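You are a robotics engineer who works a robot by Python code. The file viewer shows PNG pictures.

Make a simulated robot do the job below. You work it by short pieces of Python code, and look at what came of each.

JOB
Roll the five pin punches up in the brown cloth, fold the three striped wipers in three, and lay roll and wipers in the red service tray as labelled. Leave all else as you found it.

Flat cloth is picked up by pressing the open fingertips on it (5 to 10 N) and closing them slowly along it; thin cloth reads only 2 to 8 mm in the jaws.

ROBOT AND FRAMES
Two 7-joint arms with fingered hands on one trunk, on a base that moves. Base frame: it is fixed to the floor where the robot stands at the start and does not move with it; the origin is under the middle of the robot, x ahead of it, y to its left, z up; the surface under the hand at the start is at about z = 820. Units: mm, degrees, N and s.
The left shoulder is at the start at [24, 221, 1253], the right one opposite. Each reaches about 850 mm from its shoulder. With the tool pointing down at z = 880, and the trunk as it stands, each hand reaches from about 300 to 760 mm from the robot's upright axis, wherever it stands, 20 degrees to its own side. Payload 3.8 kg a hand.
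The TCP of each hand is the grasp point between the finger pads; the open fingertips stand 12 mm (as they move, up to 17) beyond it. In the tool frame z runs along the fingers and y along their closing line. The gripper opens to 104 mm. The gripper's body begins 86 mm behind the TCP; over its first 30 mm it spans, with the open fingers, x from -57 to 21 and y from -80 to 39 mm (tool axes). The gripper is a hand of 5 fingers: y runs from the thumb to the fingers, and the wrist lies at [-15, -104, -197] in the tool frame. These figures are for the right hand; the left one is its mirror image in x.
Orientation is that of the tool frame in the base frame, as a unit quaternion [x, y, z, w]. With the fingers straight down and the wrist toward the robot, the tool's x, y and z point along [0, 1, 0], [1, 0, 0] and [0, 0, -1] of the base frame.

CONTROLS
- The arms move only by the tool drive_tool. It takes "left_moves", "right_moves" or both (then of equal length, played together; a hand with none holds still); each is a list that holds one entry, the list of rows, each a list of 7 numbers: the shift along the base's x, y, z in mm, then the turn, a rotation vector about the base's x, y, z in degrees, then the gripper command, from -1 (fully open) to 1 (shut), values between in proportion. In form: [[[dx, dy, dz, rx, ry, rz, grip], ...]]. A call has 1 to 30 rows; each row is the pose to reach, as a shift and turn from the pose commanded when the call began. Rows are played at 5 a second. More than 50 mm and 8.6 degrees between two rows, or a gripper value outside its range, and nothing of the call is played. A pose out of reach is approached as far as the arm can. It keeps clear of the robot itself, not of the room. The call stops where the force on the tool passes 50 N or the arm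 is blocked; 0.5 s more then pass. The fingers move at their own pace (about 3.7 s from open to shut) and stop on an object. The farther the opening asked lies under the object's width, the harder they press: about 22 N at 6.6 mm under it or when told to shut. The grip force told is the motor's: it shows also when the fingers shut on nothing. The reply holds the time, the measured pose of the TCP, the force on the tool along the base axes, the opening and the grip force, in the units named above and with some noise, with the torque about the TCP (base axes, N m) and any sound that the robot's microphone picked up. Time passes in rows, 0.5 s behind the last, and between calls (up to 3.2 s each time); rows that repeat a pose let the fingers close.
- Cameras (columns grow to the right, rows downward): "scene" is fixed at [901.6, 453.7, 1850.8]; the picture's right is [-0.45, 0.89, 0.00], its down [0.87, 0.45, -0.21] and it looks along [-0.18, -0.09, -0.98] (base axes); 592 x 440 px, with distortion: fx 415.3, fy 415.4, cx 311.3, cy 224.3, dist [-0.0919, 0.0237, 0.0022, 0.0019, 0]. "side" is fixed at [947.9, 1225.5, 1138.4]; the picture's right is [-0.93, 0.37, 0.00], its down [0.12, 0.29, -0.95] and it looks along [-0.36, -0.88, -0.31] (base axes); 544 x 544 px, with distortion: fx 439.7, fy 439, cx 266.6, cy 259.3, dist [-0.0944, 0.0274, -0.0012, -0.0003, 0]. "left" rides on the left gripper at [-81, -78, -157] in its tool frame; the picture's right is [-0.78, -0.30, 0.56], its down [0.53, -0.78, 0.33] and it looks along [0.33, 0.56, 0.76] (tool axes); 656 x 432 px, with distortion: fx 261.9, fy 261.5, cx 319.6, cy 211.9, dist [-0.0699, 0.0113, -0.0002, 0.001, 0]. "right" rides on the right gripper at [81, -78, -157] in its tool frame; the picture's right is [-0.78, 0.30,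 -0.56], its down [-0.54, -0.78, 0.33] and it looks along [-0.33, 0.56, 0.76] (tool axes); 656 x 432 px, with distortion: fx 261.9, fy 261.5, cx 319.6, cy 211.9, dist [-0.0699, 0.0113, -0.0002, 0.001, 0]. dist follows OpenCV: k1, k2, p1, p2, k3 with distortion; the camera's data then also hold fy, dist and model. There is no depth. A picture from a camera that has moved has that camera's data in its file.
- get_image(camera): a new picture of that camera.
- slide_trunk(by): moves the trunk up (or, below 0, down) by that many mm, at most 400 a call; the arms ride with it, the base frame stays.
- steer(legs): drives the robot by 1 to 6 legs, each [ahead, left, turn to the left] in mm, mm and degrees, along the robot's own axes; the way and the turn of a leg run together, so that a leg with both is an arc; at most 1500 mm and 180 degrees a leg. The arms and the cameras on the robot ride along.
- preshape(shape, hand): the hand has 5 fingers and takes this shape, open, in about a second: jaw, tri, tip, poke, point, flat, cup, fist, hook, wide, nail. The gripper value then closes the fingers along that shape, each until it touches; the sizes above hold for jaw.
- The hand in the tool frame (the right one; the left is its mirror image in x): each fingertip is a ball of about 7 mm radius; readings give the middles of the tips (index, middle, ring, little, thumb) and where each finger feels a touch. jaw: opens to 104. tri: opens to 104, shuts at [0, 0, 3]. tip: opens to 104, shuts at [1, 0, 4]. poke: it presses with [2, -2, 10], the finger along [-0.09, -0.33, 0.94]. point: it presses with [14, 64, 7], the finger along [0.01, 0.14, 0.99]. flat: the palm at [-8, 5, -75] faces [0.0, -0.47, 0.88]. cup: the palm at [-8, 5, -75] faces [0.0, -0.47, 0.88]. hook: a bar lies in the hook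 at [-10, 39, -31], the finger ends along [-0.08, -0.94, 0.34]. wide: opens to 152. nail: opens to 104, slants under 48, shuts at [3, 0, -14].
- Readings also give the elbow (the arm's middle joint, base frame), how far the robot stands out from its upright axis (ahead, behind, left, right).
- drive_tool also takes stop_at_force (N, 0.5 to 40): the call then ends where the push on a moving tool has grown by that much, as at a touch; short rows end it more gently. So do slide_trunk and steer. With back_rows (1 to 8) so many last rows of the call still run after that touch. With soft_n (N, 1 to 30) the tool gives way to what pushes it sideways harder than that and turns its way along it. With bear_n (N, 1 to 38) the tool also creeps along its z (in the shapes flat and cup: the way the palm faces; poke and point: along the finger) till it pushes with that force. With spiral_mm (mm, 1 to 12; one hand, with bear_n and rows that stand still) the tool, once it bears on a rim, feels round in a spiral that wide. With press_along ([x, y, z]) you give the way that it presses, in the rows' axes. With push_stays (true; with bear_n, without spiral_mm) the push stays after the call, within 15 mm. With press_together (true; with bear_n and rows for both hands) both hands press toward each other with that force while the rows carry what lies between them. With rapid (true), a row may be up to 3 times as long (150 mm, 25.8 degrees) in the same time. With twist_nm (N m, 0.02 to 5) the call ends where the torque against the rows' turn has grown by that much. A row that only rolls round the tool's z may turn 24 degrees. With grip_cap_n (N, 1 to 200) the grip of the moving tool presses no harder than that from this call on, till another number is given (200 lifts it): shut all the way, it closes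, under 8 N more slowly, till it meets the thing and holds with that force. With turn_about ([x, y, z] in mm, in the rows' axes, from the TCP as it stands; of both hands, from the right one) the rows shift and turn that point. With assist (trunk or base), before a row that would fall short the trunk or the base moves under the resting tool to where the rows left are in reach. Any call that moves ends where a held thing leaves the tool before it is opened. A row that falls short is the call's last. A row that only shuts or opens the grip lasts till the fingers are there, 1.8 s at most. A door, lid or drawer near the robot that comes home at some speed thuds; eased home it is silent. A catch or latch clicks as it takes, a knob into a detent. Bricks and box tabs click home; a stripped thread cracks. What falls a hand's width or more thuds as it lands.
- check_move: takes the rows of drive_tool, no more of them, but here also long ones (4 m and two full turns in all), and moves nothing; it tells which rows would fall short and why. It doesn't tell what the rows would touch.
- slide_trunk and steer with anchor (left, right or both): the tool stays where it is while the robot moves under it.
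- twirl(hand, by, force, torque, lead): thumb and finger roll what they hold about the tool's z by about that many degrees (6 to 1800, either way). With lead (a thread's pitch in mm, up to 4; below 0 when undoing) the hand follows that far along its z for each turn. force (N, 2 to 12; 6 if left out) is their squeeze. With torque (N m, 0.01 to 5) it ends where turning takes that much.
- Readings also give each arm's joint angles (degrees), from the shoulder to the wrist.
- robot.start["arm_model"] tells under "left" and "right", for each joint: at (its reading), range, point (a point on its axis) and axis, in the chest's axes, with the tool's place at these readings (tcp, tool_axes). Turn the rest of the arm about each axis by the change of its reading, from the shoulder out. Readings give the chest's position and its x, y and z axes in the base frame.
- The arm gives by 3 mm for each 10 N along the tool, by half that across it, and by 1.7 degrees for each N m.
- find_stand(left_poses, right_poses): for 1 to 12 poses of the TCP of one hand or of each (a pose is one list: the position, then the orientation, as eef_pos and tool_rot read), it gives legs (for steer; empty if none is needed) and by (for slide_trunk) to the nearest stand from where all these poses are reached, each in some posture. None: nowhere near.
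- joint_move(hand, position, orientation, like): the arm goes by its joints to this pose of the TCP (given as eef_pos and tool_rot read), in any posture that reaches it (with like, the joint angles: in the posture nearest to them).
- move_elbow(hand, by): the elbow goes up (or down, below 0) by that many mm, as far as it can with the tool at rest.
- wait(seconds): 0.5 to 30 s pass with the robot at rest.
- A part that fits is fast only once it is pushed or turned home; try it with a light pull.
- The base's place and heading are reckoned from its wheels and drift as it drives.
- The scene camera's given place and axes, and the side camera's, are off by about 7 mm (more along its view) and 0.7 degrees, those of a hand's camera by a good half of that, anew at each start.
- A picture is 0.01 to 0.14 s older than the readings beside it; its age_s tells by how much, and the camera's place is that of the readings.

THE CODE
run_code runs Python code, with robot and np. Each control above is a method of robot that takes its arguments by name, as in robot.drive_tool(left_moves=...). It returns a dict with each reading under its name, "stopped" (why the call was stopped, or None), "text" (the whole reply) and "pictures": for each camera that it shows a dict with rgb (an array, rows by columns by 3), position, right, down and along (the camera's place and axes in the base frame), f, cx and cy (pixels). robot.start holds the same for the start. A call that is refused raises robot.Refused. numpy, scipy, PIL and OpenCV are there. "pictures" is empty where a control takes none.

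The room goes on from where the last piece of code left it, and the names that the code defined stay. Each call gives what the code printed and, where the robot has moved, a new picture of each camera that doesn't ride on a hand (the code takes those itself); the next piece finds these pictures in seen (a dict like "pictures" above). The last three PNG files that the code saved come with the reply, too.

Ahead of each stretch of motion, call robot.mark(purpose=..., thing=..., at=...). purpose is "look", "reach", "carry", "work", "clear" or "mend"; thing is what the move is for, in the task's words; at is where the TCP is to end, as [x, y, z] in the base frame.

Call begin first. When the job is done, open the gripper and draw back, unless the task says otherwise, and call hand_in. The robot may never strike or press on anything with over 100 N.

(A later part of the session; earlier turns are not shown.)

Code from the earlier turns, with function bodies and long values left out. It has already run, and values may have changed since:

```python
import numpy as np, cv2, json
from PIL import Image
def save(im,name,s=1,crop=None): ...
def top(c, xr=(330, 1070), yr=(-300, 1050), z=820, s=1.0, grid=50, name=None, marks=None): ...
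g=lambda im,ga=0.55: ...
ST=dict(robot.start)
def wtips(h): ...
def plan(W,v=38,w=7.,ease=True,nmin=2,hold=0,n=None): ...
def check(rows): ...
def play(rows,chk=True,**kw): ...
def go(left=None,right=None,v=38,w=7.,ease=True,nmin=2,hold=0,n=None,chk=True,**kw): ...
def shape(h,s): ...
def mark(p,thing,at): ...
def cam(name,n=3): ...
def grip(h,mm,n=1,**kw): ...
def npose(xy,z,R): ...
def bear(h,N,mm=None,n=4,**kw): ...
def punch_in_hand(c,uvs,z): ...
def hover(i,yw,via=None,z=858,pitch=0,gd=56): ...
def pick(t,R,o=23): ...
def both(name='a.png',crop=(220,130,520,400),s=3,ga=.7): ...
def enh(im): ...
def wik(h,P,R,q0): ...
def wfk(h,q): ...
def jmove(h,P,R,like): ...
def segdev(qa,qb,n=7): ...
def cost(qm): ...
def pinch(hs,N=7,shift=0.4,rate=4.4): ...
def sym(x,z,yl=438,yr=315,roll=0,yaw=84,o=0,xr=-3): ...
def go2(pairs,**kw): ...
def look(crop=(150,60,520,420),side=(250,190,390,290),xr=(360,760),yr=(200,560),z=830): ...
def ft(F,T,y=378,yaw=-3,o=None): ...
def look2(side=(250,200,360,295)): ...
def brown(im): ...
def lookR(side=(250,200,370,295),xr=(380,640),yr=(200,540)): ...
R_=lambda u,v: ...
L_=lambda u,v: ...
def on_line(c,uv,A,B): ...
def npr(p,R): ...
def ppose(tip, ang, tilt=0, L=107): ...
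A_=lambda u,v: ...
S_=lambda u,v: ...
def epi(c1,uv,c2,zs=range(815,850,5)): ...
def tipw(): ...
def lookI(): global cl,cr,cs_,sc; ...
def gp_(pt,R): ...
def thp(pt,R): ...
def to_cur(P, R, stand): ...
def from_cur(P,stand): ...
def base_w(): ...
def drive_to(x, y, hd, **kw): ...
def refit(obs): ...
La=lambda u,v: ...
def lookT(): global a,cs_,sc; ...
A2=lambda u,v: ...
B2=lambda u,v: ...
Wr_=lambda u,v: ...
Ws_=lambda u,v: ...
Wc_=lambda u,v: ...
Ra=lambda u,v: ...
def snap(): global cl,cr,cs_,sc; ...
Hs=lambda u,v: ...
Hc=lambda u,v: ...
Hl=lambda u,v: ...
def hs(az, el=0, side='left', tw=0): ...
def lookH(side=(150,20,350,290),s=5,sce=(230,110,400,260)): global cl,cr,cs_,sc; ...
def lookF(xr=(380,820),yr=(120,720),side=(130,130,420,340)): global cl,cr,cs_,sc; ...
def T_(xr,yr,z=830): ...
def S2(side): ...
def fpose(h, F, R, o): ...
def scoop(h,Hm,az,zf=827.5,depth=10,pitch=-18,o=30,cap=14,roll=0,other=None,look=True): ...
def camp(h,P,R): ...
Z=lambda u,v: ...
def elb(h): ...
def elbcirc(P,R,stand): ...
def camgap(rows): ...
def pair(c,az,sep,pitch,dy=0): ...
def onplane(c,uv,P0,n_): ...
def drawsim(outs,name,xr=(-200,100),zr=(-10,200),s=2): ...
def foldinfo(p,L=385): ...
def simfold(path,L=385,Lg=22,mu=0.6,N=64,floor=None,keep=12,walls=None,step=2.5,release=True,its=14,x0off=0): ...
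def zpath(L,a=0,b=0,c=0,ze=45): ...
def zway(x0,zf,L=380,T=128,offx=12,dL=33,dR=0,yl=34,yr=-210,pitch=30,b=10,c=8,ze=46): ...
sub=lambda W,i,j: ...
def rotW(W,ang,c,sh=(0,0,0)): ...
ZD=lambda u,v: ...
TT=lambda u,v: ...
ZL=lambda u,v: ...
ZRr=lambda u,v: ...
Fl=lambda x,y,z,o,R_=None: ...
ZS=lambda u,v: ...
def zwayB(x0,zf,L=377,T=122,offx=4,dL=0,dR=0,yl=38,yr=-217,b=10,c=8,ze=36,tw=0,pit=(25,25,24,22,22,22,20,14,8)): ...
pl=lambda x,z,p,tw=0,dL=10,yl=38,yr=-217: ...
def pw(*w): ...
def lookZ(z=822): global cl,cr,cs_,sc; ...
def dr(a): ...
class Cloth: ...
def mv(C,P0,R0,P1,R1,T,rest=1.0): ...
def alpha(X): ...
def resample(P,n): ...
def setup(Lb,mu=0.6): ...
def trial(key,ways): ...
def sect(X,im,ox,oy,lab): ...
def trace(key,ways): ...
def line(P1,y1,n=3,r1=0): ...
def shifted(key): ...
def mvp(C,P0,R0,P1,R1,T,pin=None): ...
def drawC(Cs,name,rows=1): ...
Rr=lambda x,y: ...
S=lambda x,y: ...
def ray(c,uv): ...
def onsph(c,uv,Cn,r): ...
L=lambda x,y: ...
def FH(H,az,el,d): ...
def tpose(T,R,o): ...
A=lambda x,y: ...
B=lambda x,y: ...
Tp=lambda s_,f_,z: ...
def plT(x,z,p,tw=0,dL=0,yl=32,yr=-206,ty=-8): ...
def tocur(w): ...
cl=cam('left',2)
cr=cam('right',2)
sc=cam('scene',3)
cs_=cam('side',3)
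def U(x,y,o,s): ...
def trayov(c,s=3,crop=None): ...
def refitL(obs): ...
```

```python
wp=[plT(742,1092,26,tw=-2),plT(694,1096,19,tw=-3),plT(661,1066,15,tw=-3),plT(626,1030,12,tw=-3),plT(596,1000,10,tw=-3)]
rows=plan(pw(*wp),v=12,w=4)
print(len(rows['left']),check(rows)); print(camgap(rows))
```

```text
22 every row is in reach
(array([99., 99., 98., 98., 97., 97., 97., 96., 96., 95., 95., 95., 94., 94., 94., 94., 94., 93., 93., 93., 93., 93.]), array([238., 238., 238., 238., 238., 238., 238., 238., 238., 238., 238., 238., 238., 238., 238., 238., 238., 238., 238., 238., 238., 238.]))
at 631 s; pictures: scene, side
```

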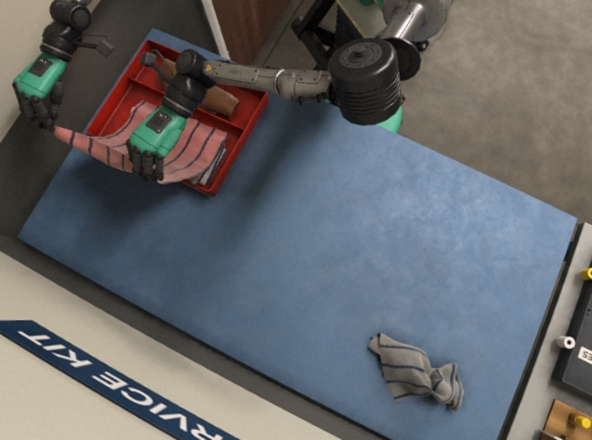

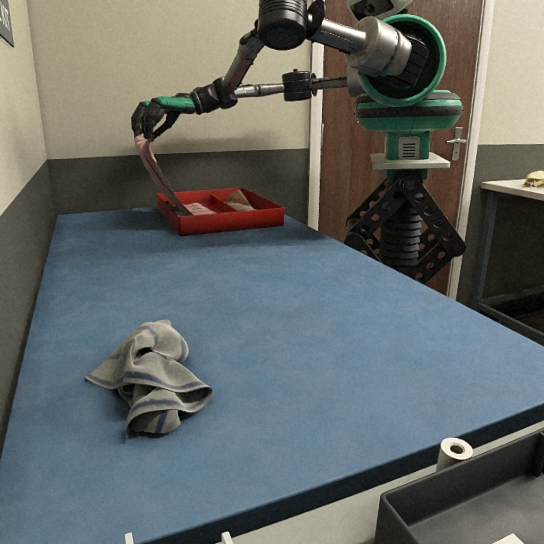

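```python
mark('work','fold the pink striped wiper in three into the tray',[599,-206,1000])
r=play(rows)
lookZ(840)
```

```text
> left joints allow a turn about the tool's z of: [80.0, -70.0]
  > right joints allow a turn about the tool's z of: [0.0, 0.0]
left W [ 593.1   31.9 1000.2] ypr [-8.1 10.2  0.1] F [-0.3, -0.3, 0.4] open 0.0 gf 13.7 q [107, 31, -117, 120, 48, -89, 120] elb [ 573.  351. 1303.]
right W [ 599.3 -205.6 1000.3] ypr [ 0.2  9.9 -0.1] F [0.7, -0.7, 0.9] open 0.0 gf 14.0 q [108, 38, -123, 90, 79, -22, 30] elb [ 164. -258. 1299.]
at 636 s; pictures: scene, side, a.png, b.png, c.png
```

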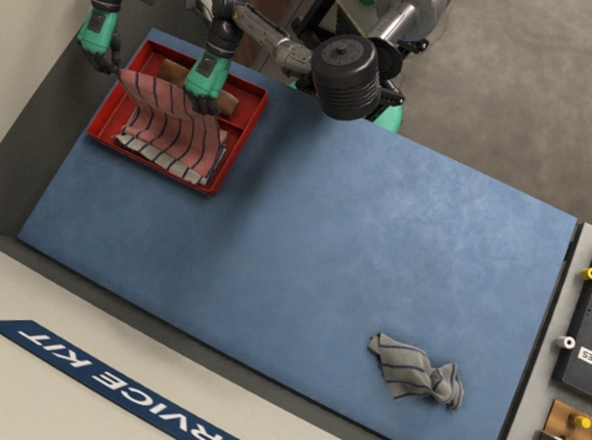

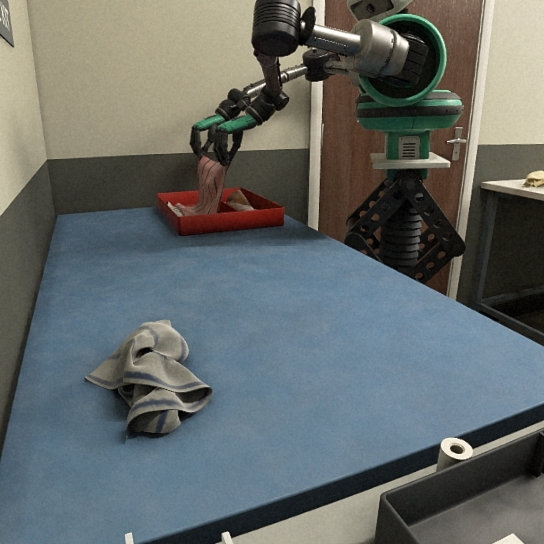

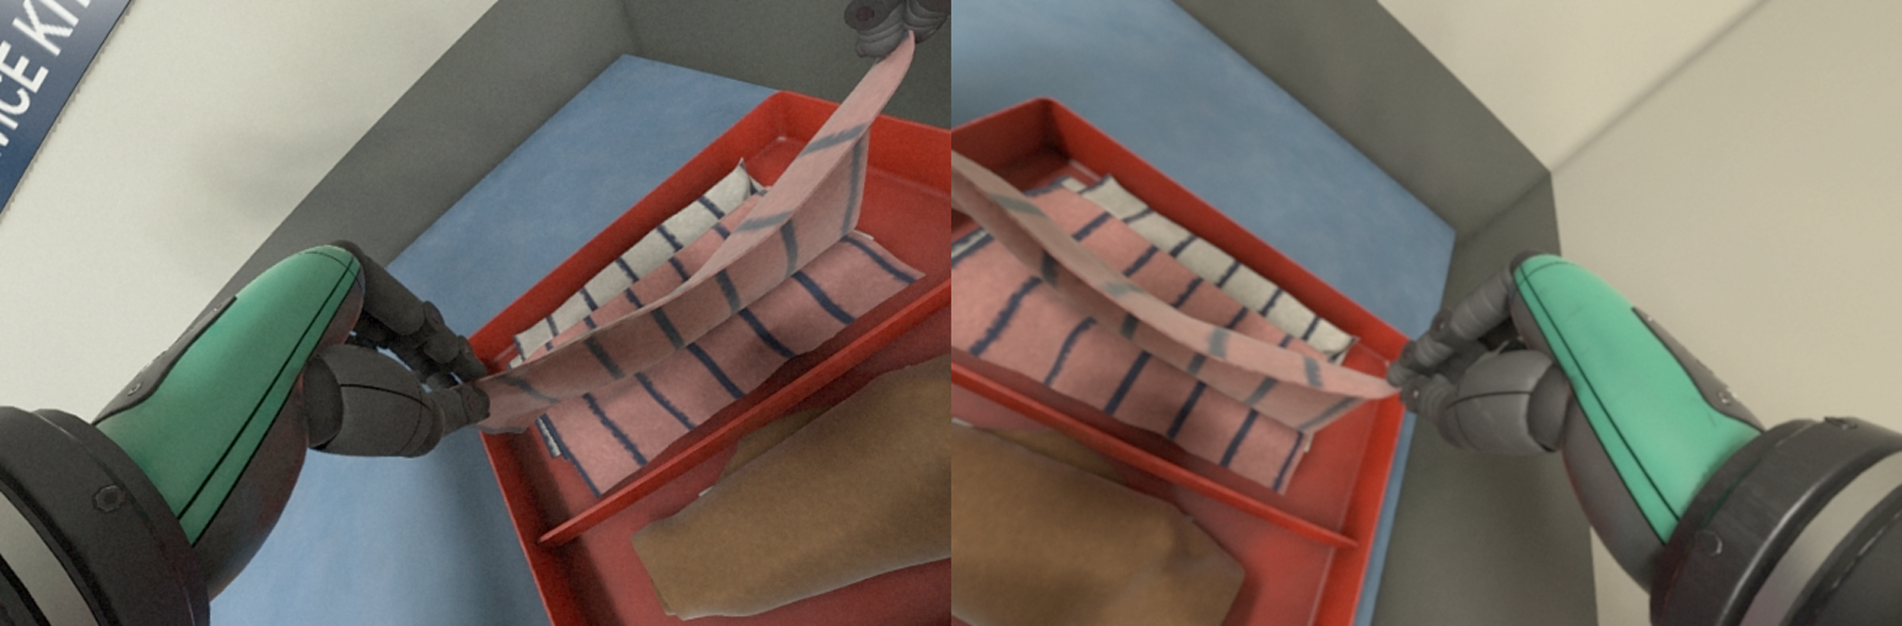

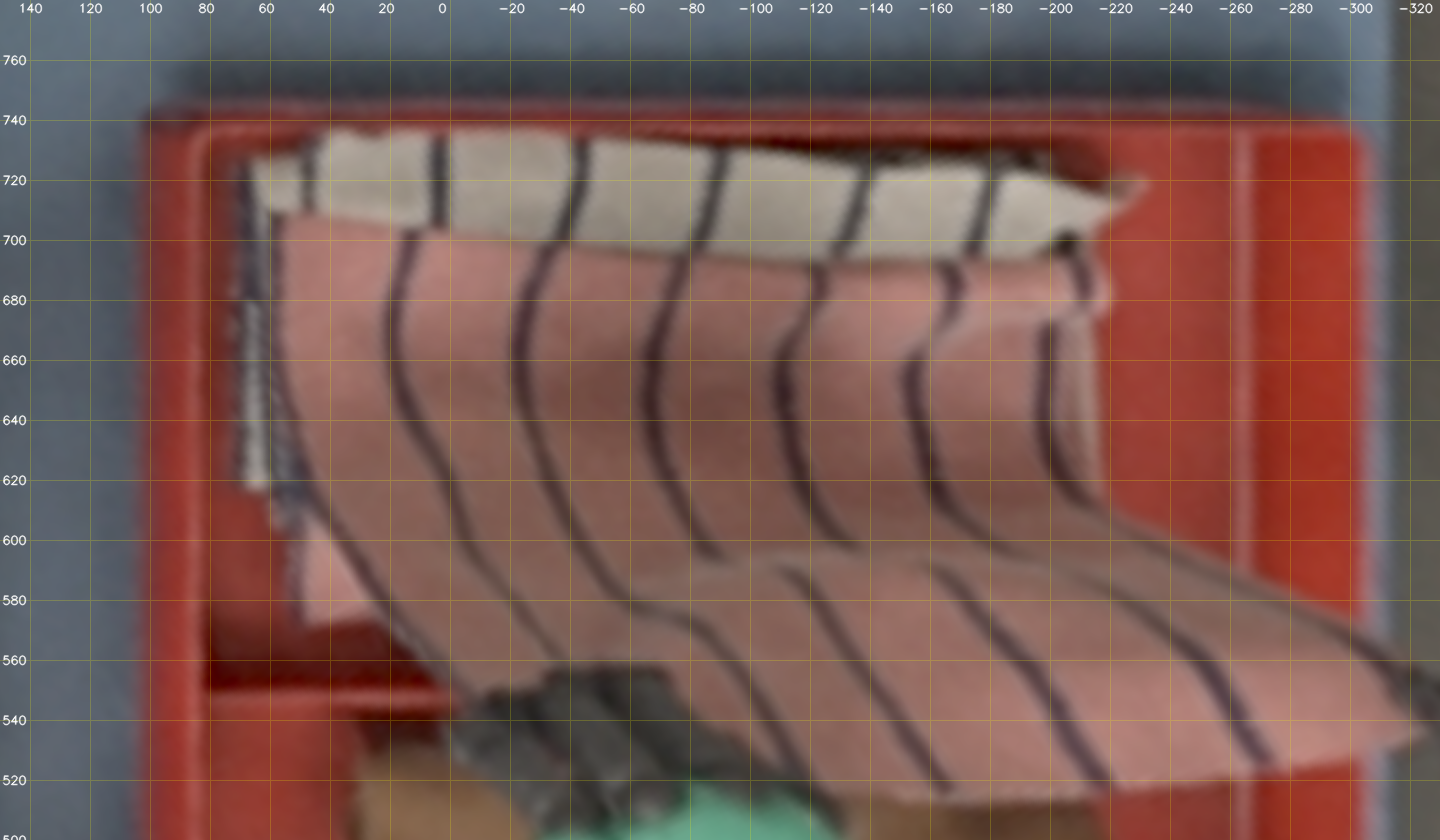

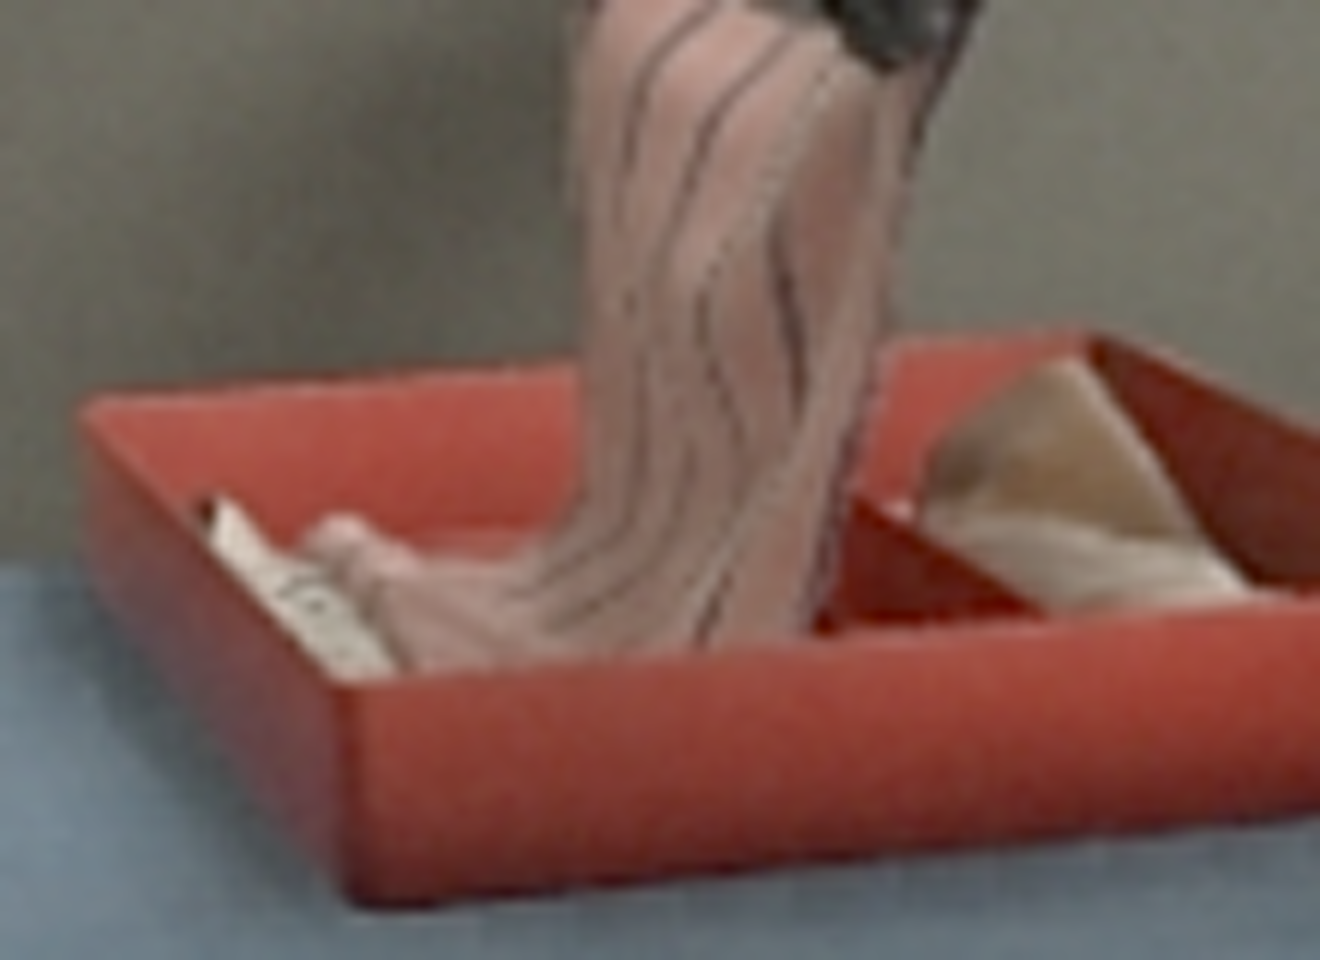

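```python
A=top(dict(cl,rgb=g(cl['rgb'],.7)),xr=(540,760),yr=(-290,110),z=838,s=3.2,grid=20)
B=top(dict(cr,rgb=g(cr['rgb'],.7)),xr=(540,760),yr=(-290,110),z=838,s=3.2,grid=20)
Image.fromarray(np.vstack([A,B])).save('a.png')
print(cl['position'],cr['position'])
```

```text
[ 481.3  -35.  1139.1] [ 498.1 -121.5 1142.6]
at 636 s; pictures: a.png
```

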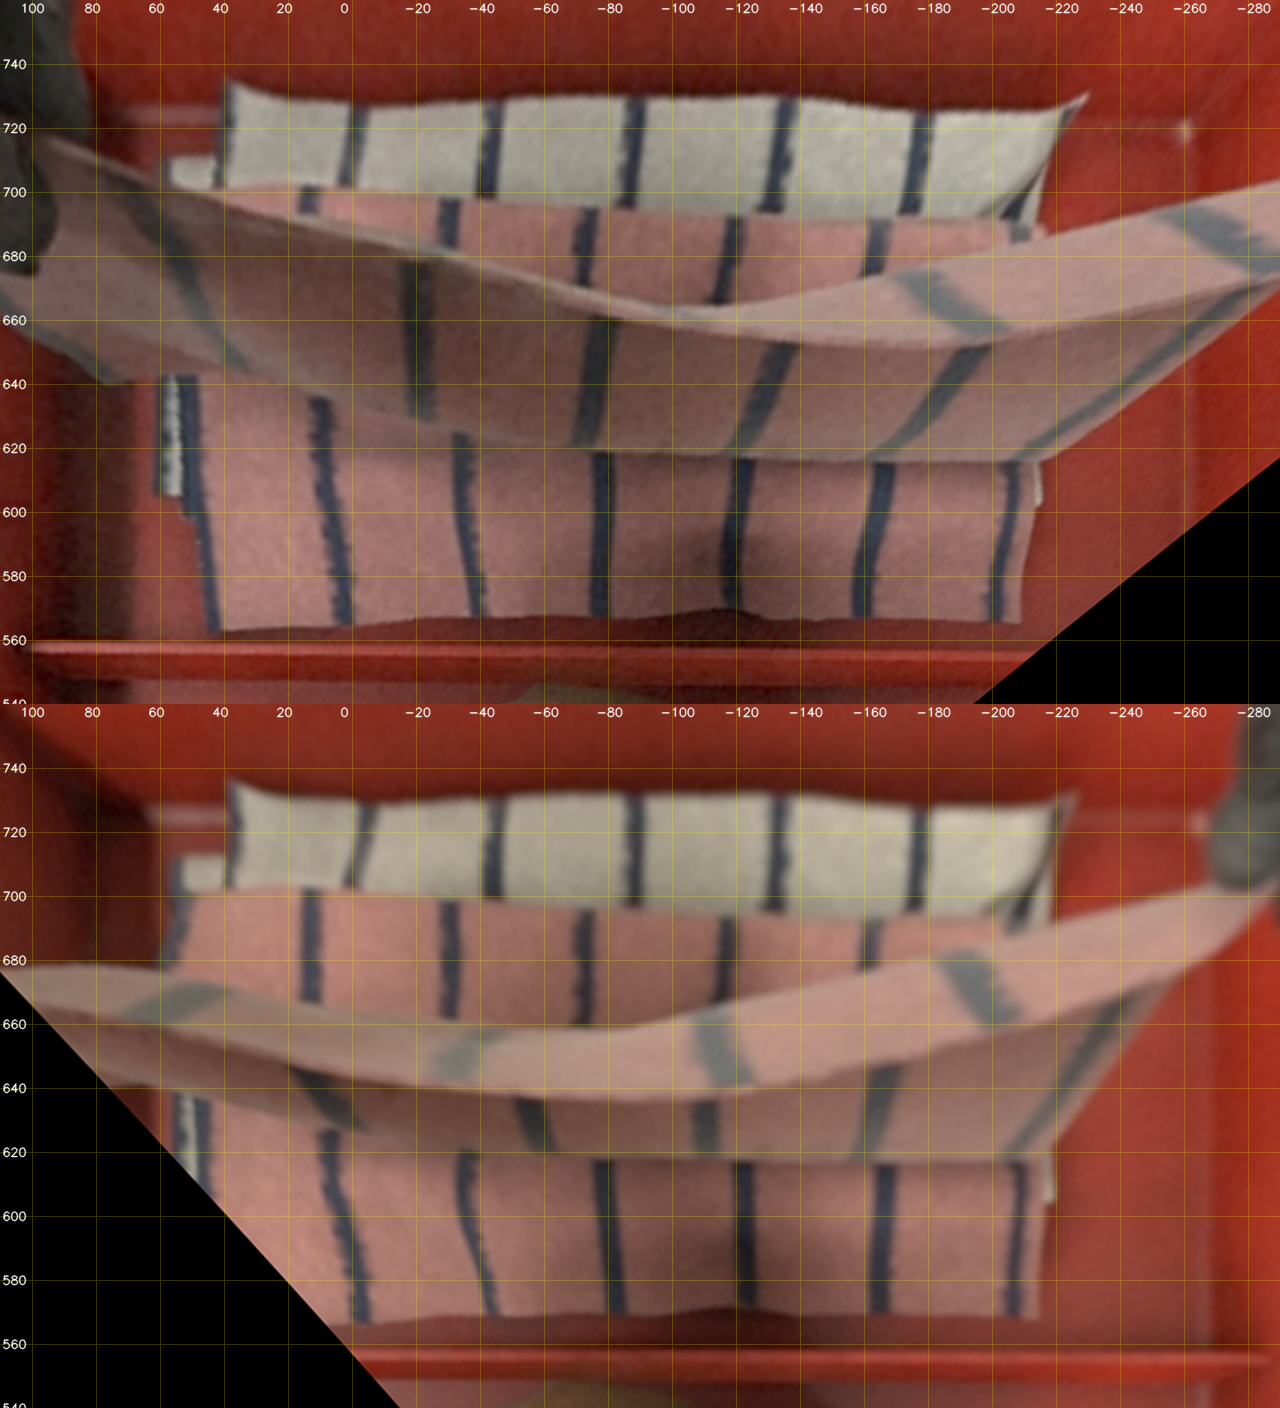

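```python
wp=[plT(572,974,10,tw=-5,dL=-2),plT(598,953,11,tw=-5),plT(628,923,13,tw=-5),plT(662,890,16,tw=-5),plT(686,870,18,tw=-4)]
rows=plan(pw(*wp),v=10,w=4)
print(len(rows['left']),check(rows)); print(camgap(rows))
```

```text
21 every row is in reach
(array([93., 93., 93., 94., 94., 94., 94., 94., 94., 94., 94., 94., 95., 95., 95., 95., 95., 95., 96., 96., 96.]), array([238., 238., 238., 238., 238., 238., 238., 238., 238., 238., 238., 238., 238., 238., 238., 238., 238., 238., 238., 238., 238.]))
at 636 s; pictures: scene, side
```

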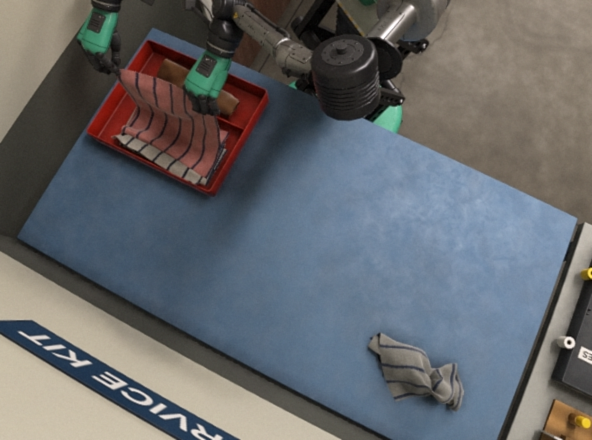

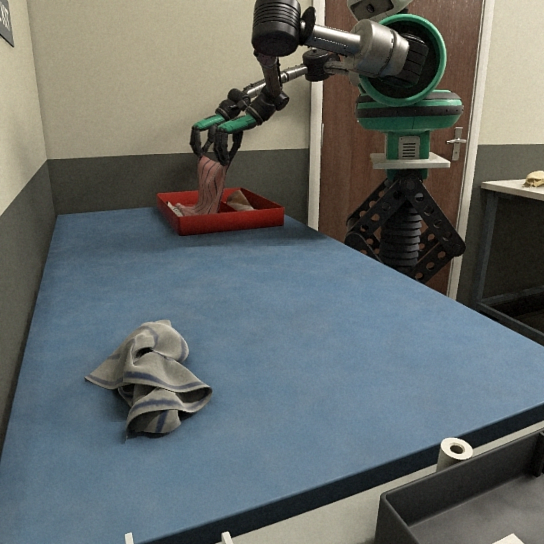

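```python
mark('work','fold the pink striped wiper in three into the tray',[633,-206,923])
r=go(**pw(*wp[:3]),v=10,w=4)
def lookH(z=840):
    global cl,cr,sc,cs_
    lookZ(z)
    A=top(dict(cl,rgb=g(cl['rgb'],.7)),xr=(540,760),yr=(-290,110),z=z,s=3.2,grid=20)
    B=top(dict(cr,rgb=g(cr['rgb'],.7)),xr=(540,760),yr=(-290,110),z=z,s=3.2,grid=20)
    Image.fromarray(np.vstack([A,B])).save('a.png')
lookH(842)
```

```text
> left joints allow a turn about the tool's z of: [80.0, -80.0]
  > right joints allow a turn about the tool's z of: [130.0, 0.0]
left W [623.   31.5 922.6] ypr [-7.9 12.7 -0.2] F [-0.1, -0.4, 0.4] open 0.0 gf 13.9 q [100, 28, -125, 112, 37, -82, 126] elb [ 575.  335. 1266.]
right W [ 632.7 -206.5  922.9] ypr [ 0.1 12.9 -0. ] F [0.4, -0.6, 0.5] open 0.0 gf 13.8 q [95, 31, -122, 77, 66, -14, 39] elb [ 203. -243. 1247.]
at 639 s; pictures: scene, side, b.png, c.png, a.png
```

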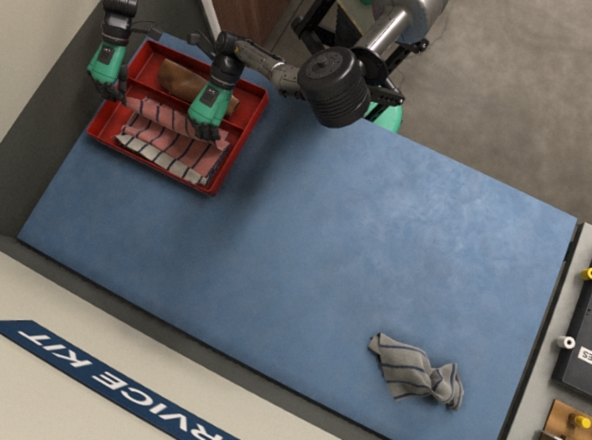

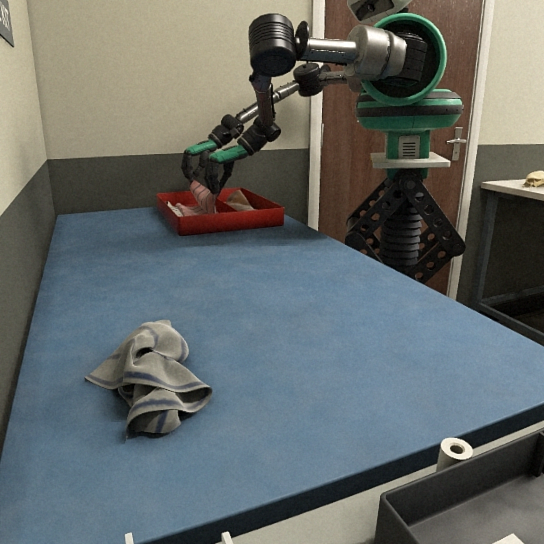

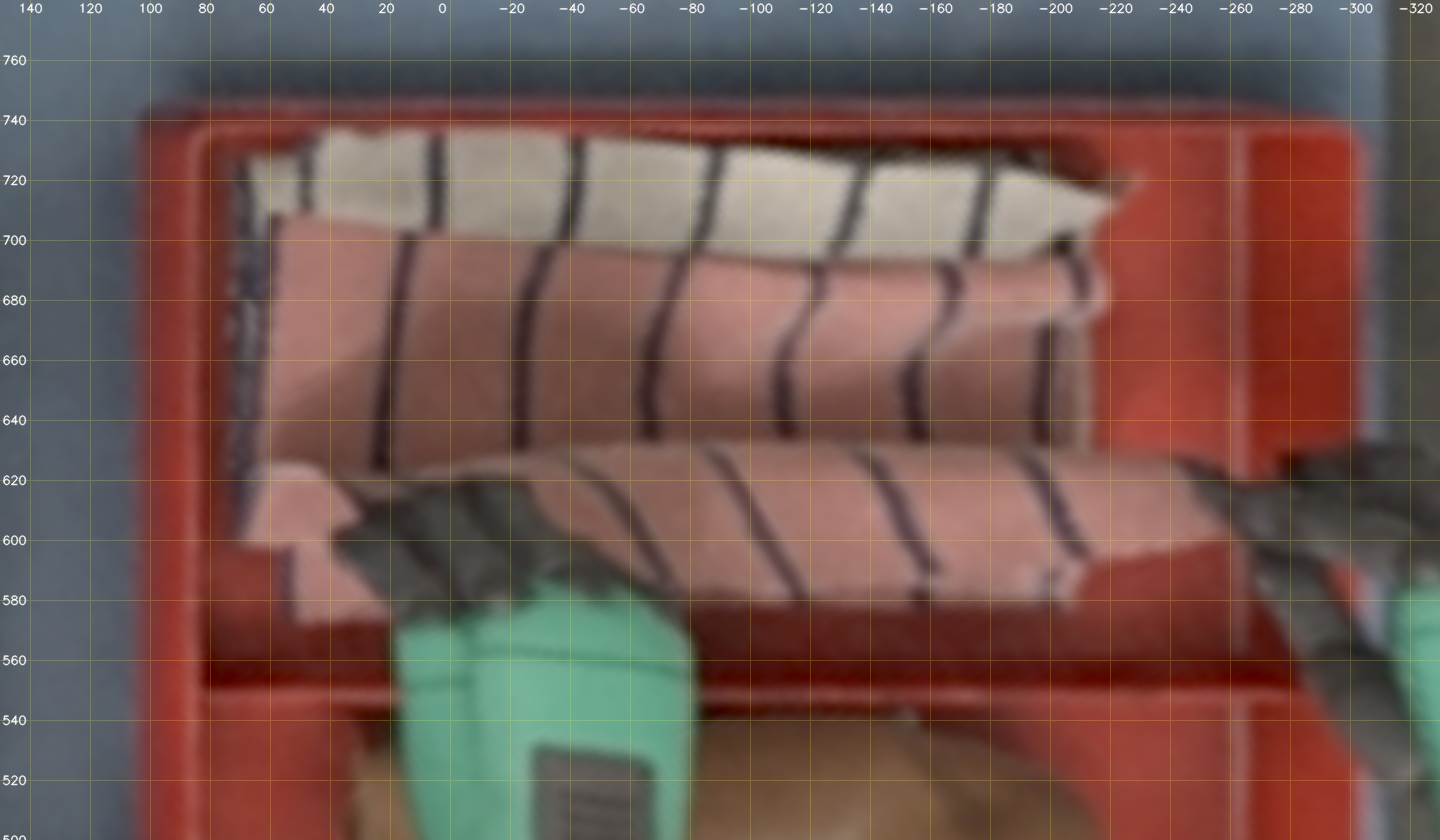

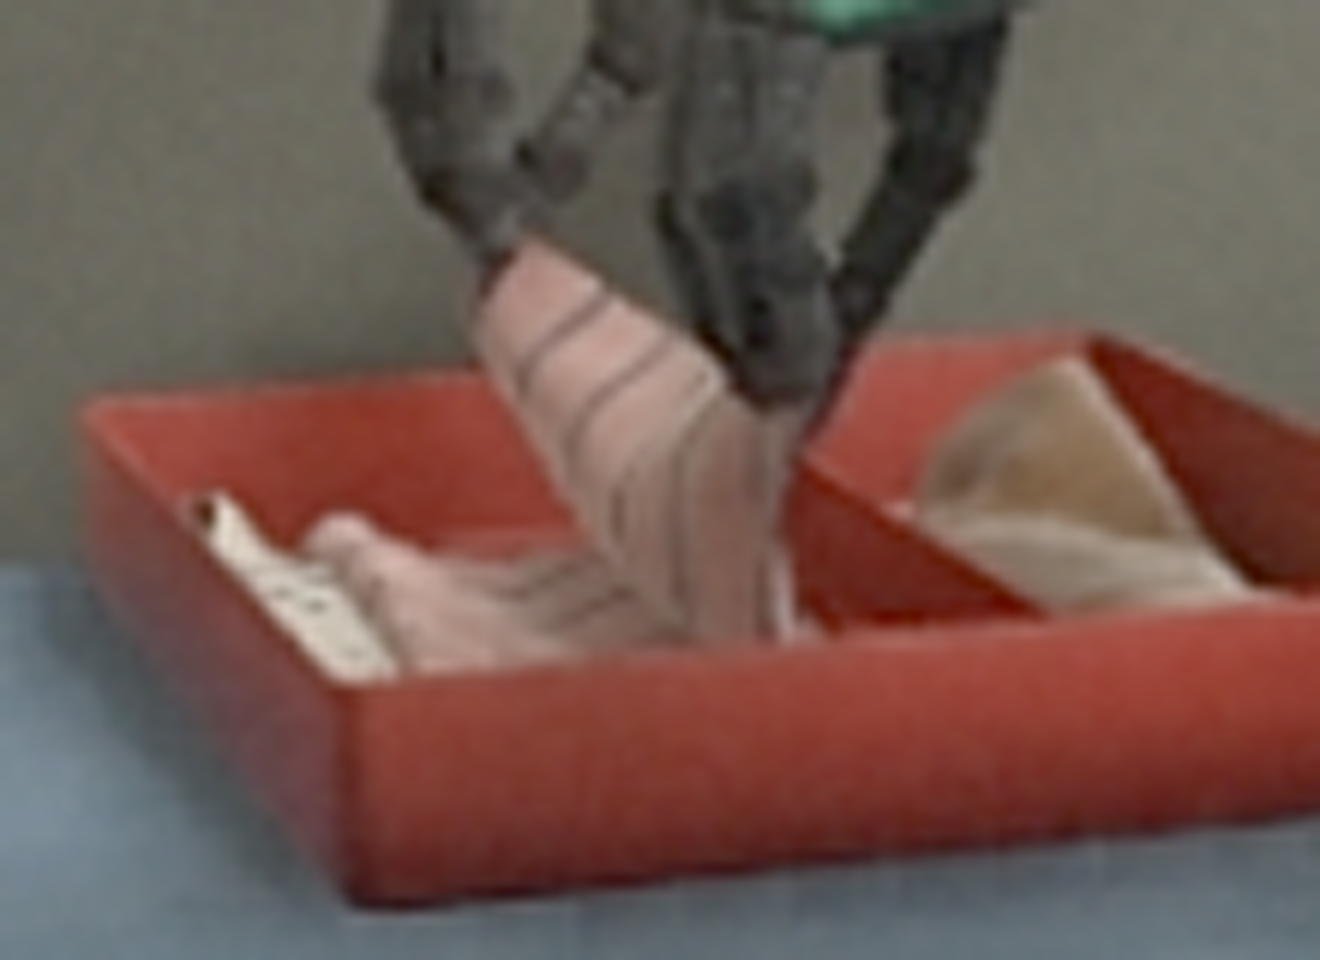

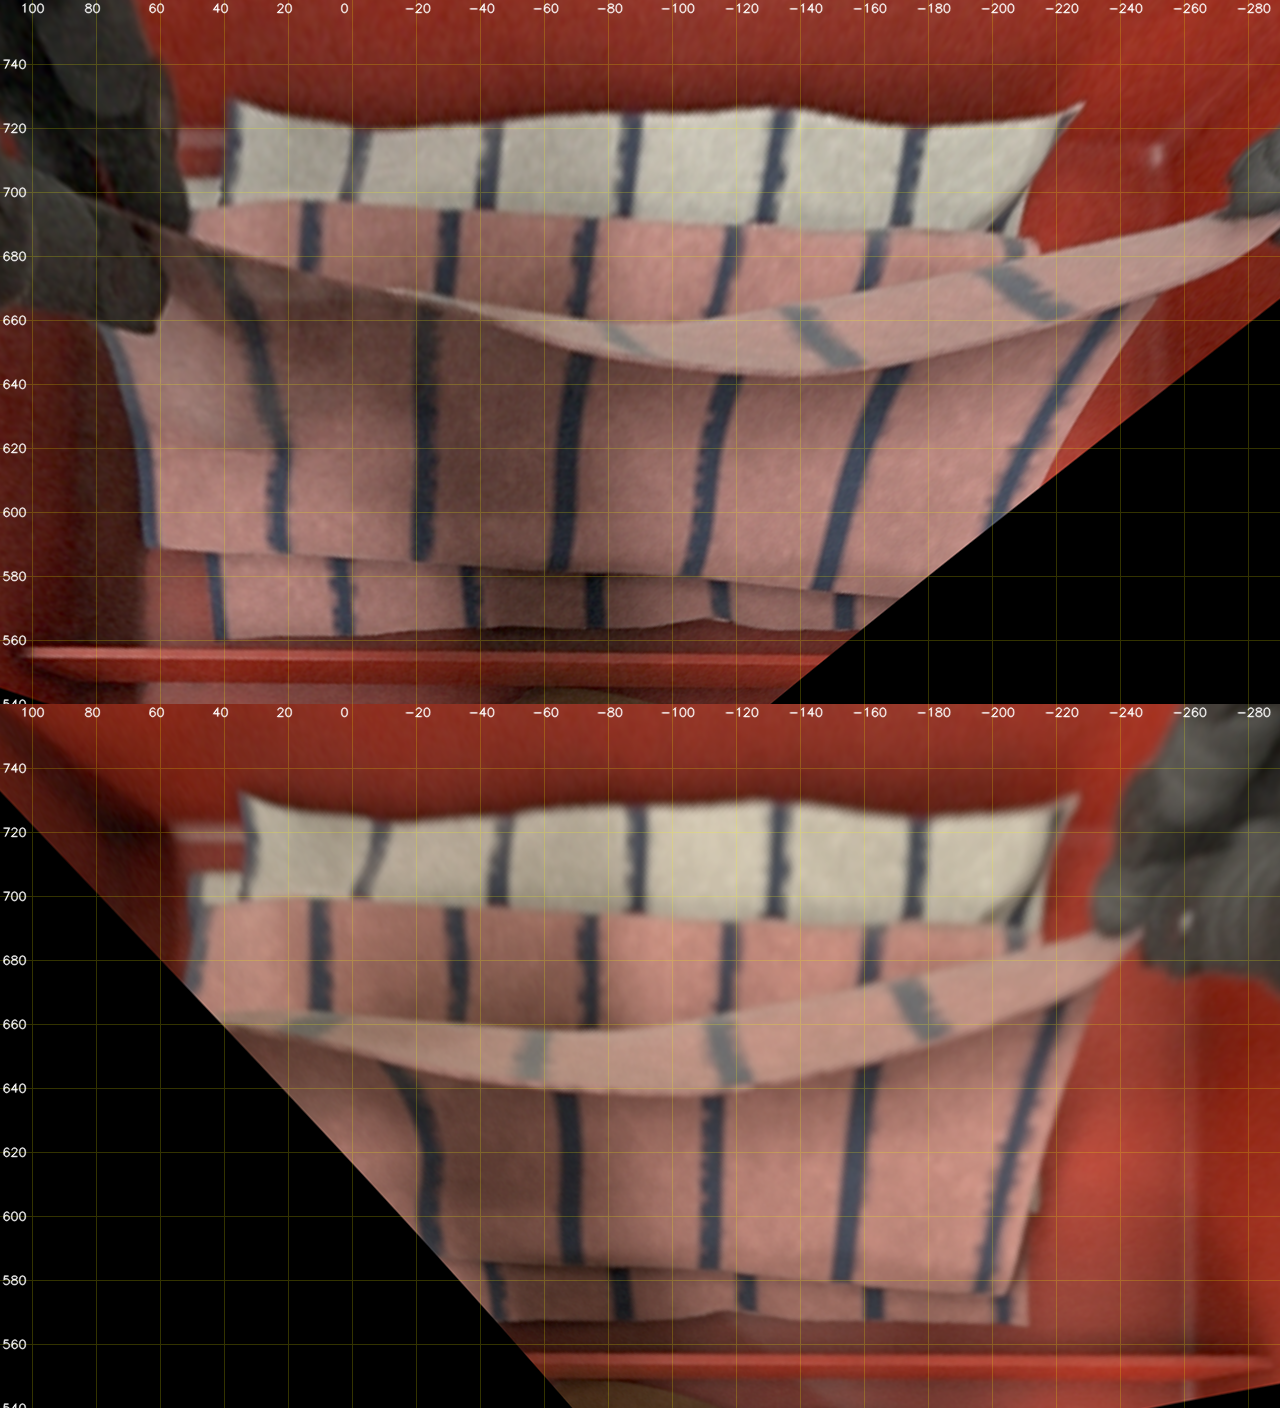

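```python
mark('work','fold the pink striped wiper in three into the tray',[692,-203,868])
r=go(**pw(plT(664,893,16,tw=0,yl=35,yr=-204),plT(694,868,18,tw=2,yl=36,yr=-203)),v=9,w=4)
lookH(848)
print(wtips('left'),wtips('right'))
```

```text
> left joints allow a turn about the tool's z of: [80.0, -110.0]
  > right joints allow a turn about the tool's z of: [0.0, -30.0]
left W [695.9  36.7 867.8] ypr [-7.9 18.   0.2] F [0.2, -0.4, 0.1] open 0.0 gf 13.4 q [89, 30, -123, 98, 24, -76, 122] elb [ 576.  345. 1213.]
right W [ 692.3 -202.6  868.1] ypr [ 0.3 18.2 -0.1] F [0.3, -0.7, 0.6] open 0.0 gf 14.0 q [87, 16, -128, 54, 71, 0, 39] elb [ 260. -192. 1201.]
[[701.7  30.4 864.5]
 [701.6  47.1 864.2]
 [699.5  63.2 867.8]
 [700.5  78.1 881.4]
 [688.8  35.8 861. ]] [[ 697.8 -194.5  865. ]
 [ 696.1 -213.4  865.8]
 [ 693.5 -231.4  866.8]
 [ 691.5 -244.3  879.9]
 [ 693.  -203.9  865.8]]
at 642 s; pictures: scene, side, b.png, c.png, a.png
```

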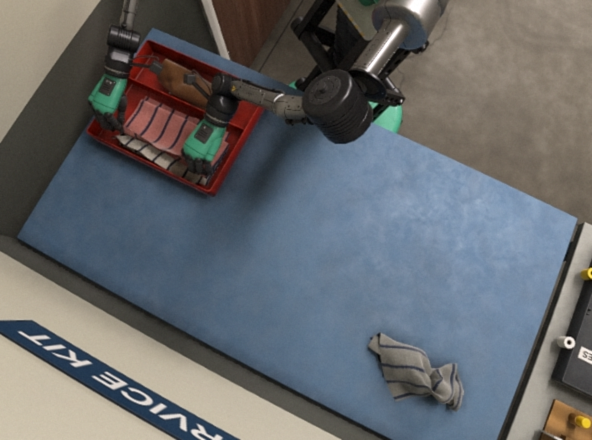

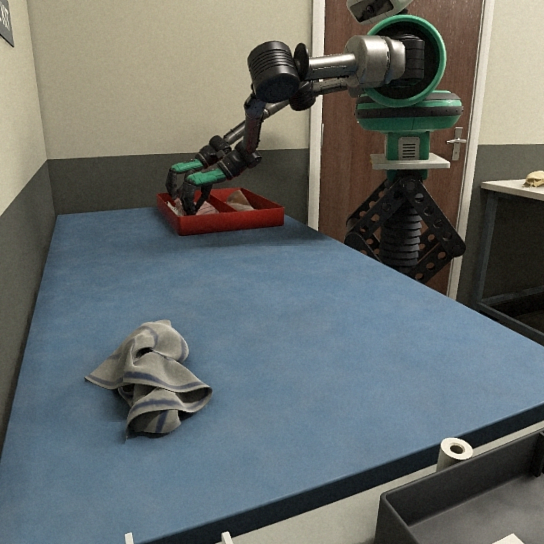

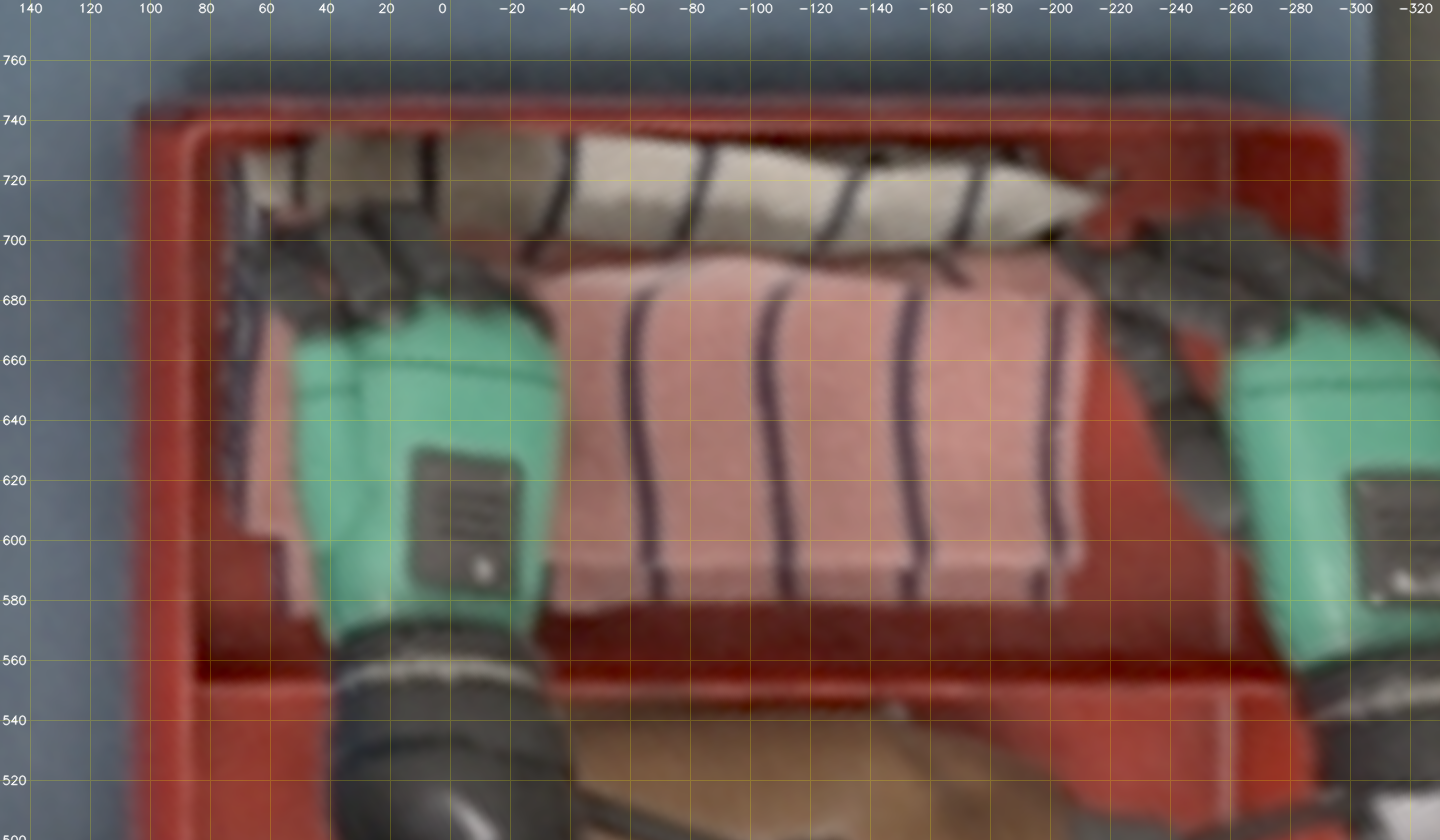

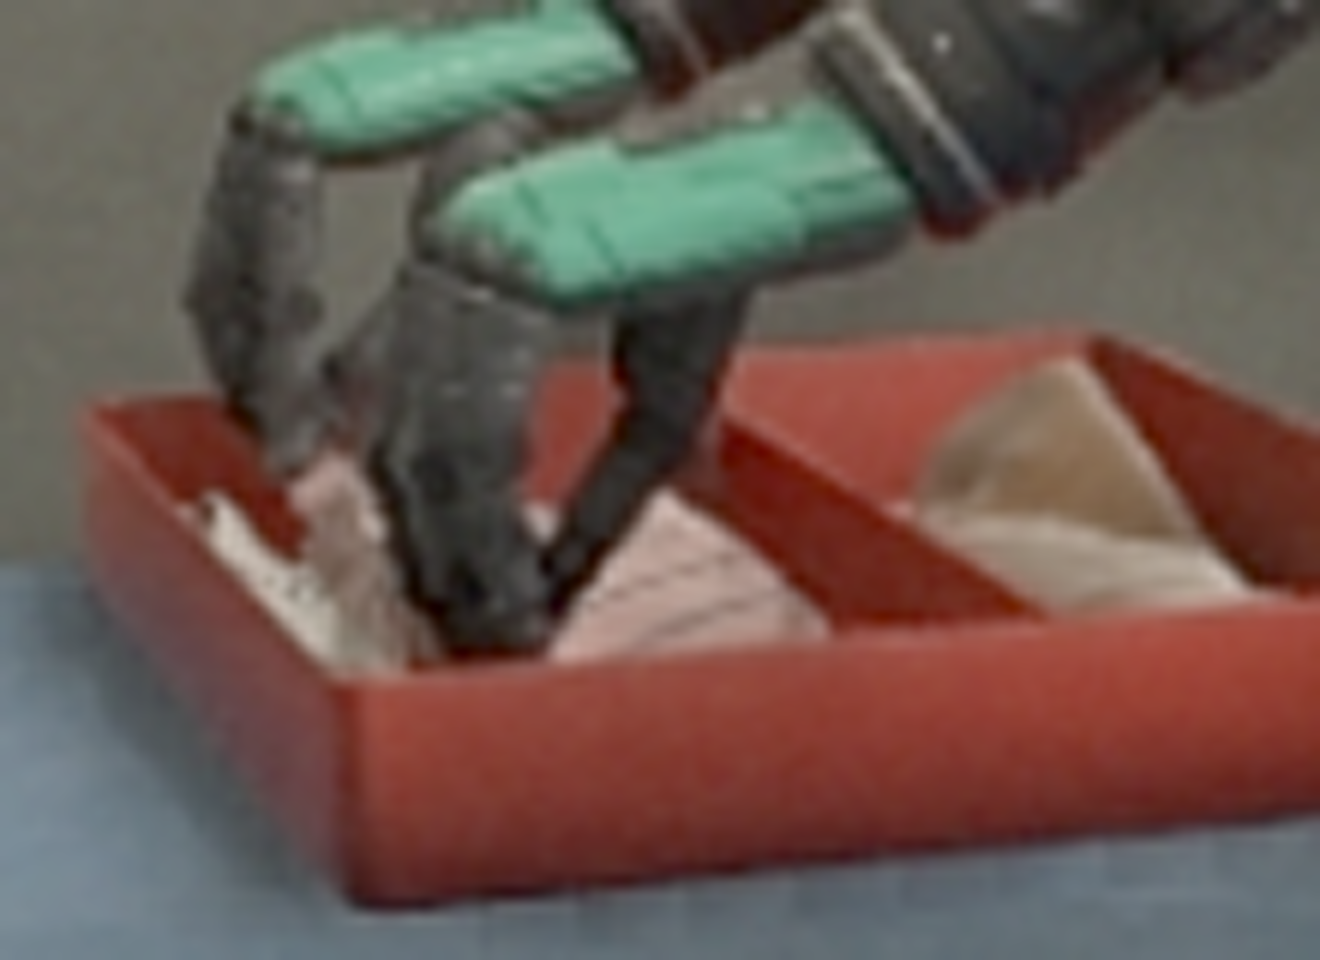

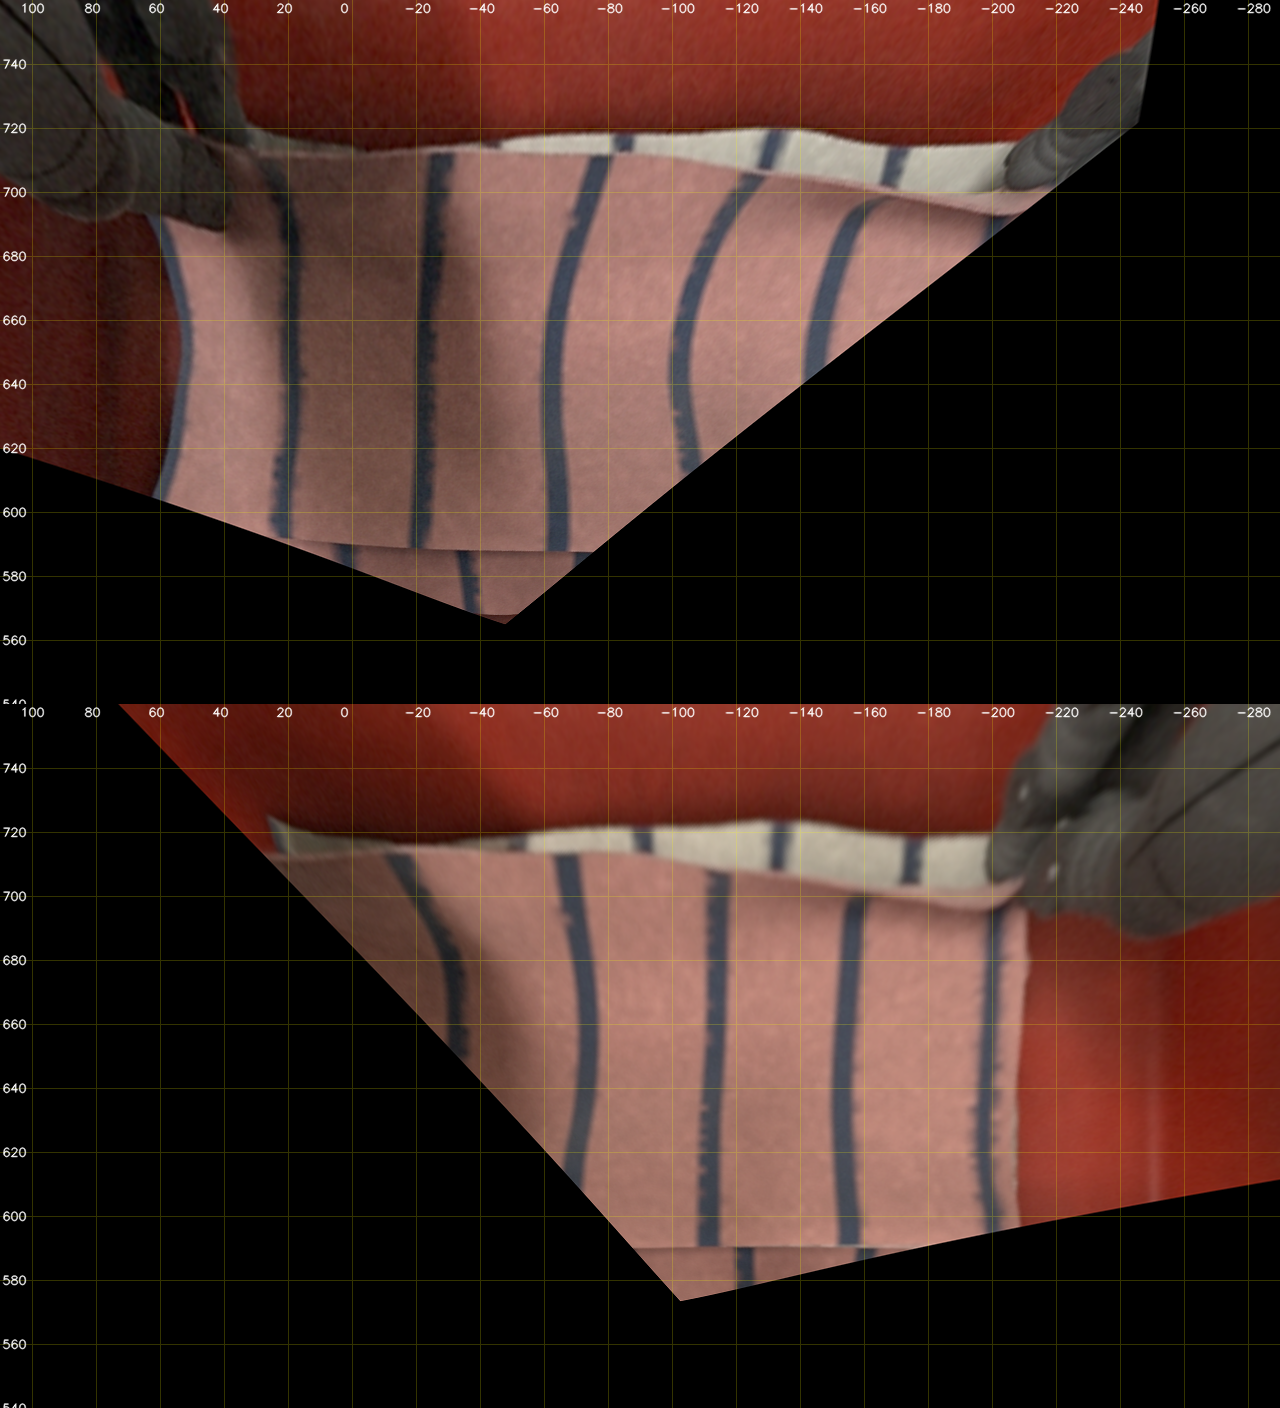

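```python
save(g(cl['rgb'],.7),'a.png',3,crop=(250,120,656,432))
save(g(cr['rgb'],.7),'b.png',3,crop=(0,120,406,432))
```

```text
at 642 s; pictures: a.png, b.png
```

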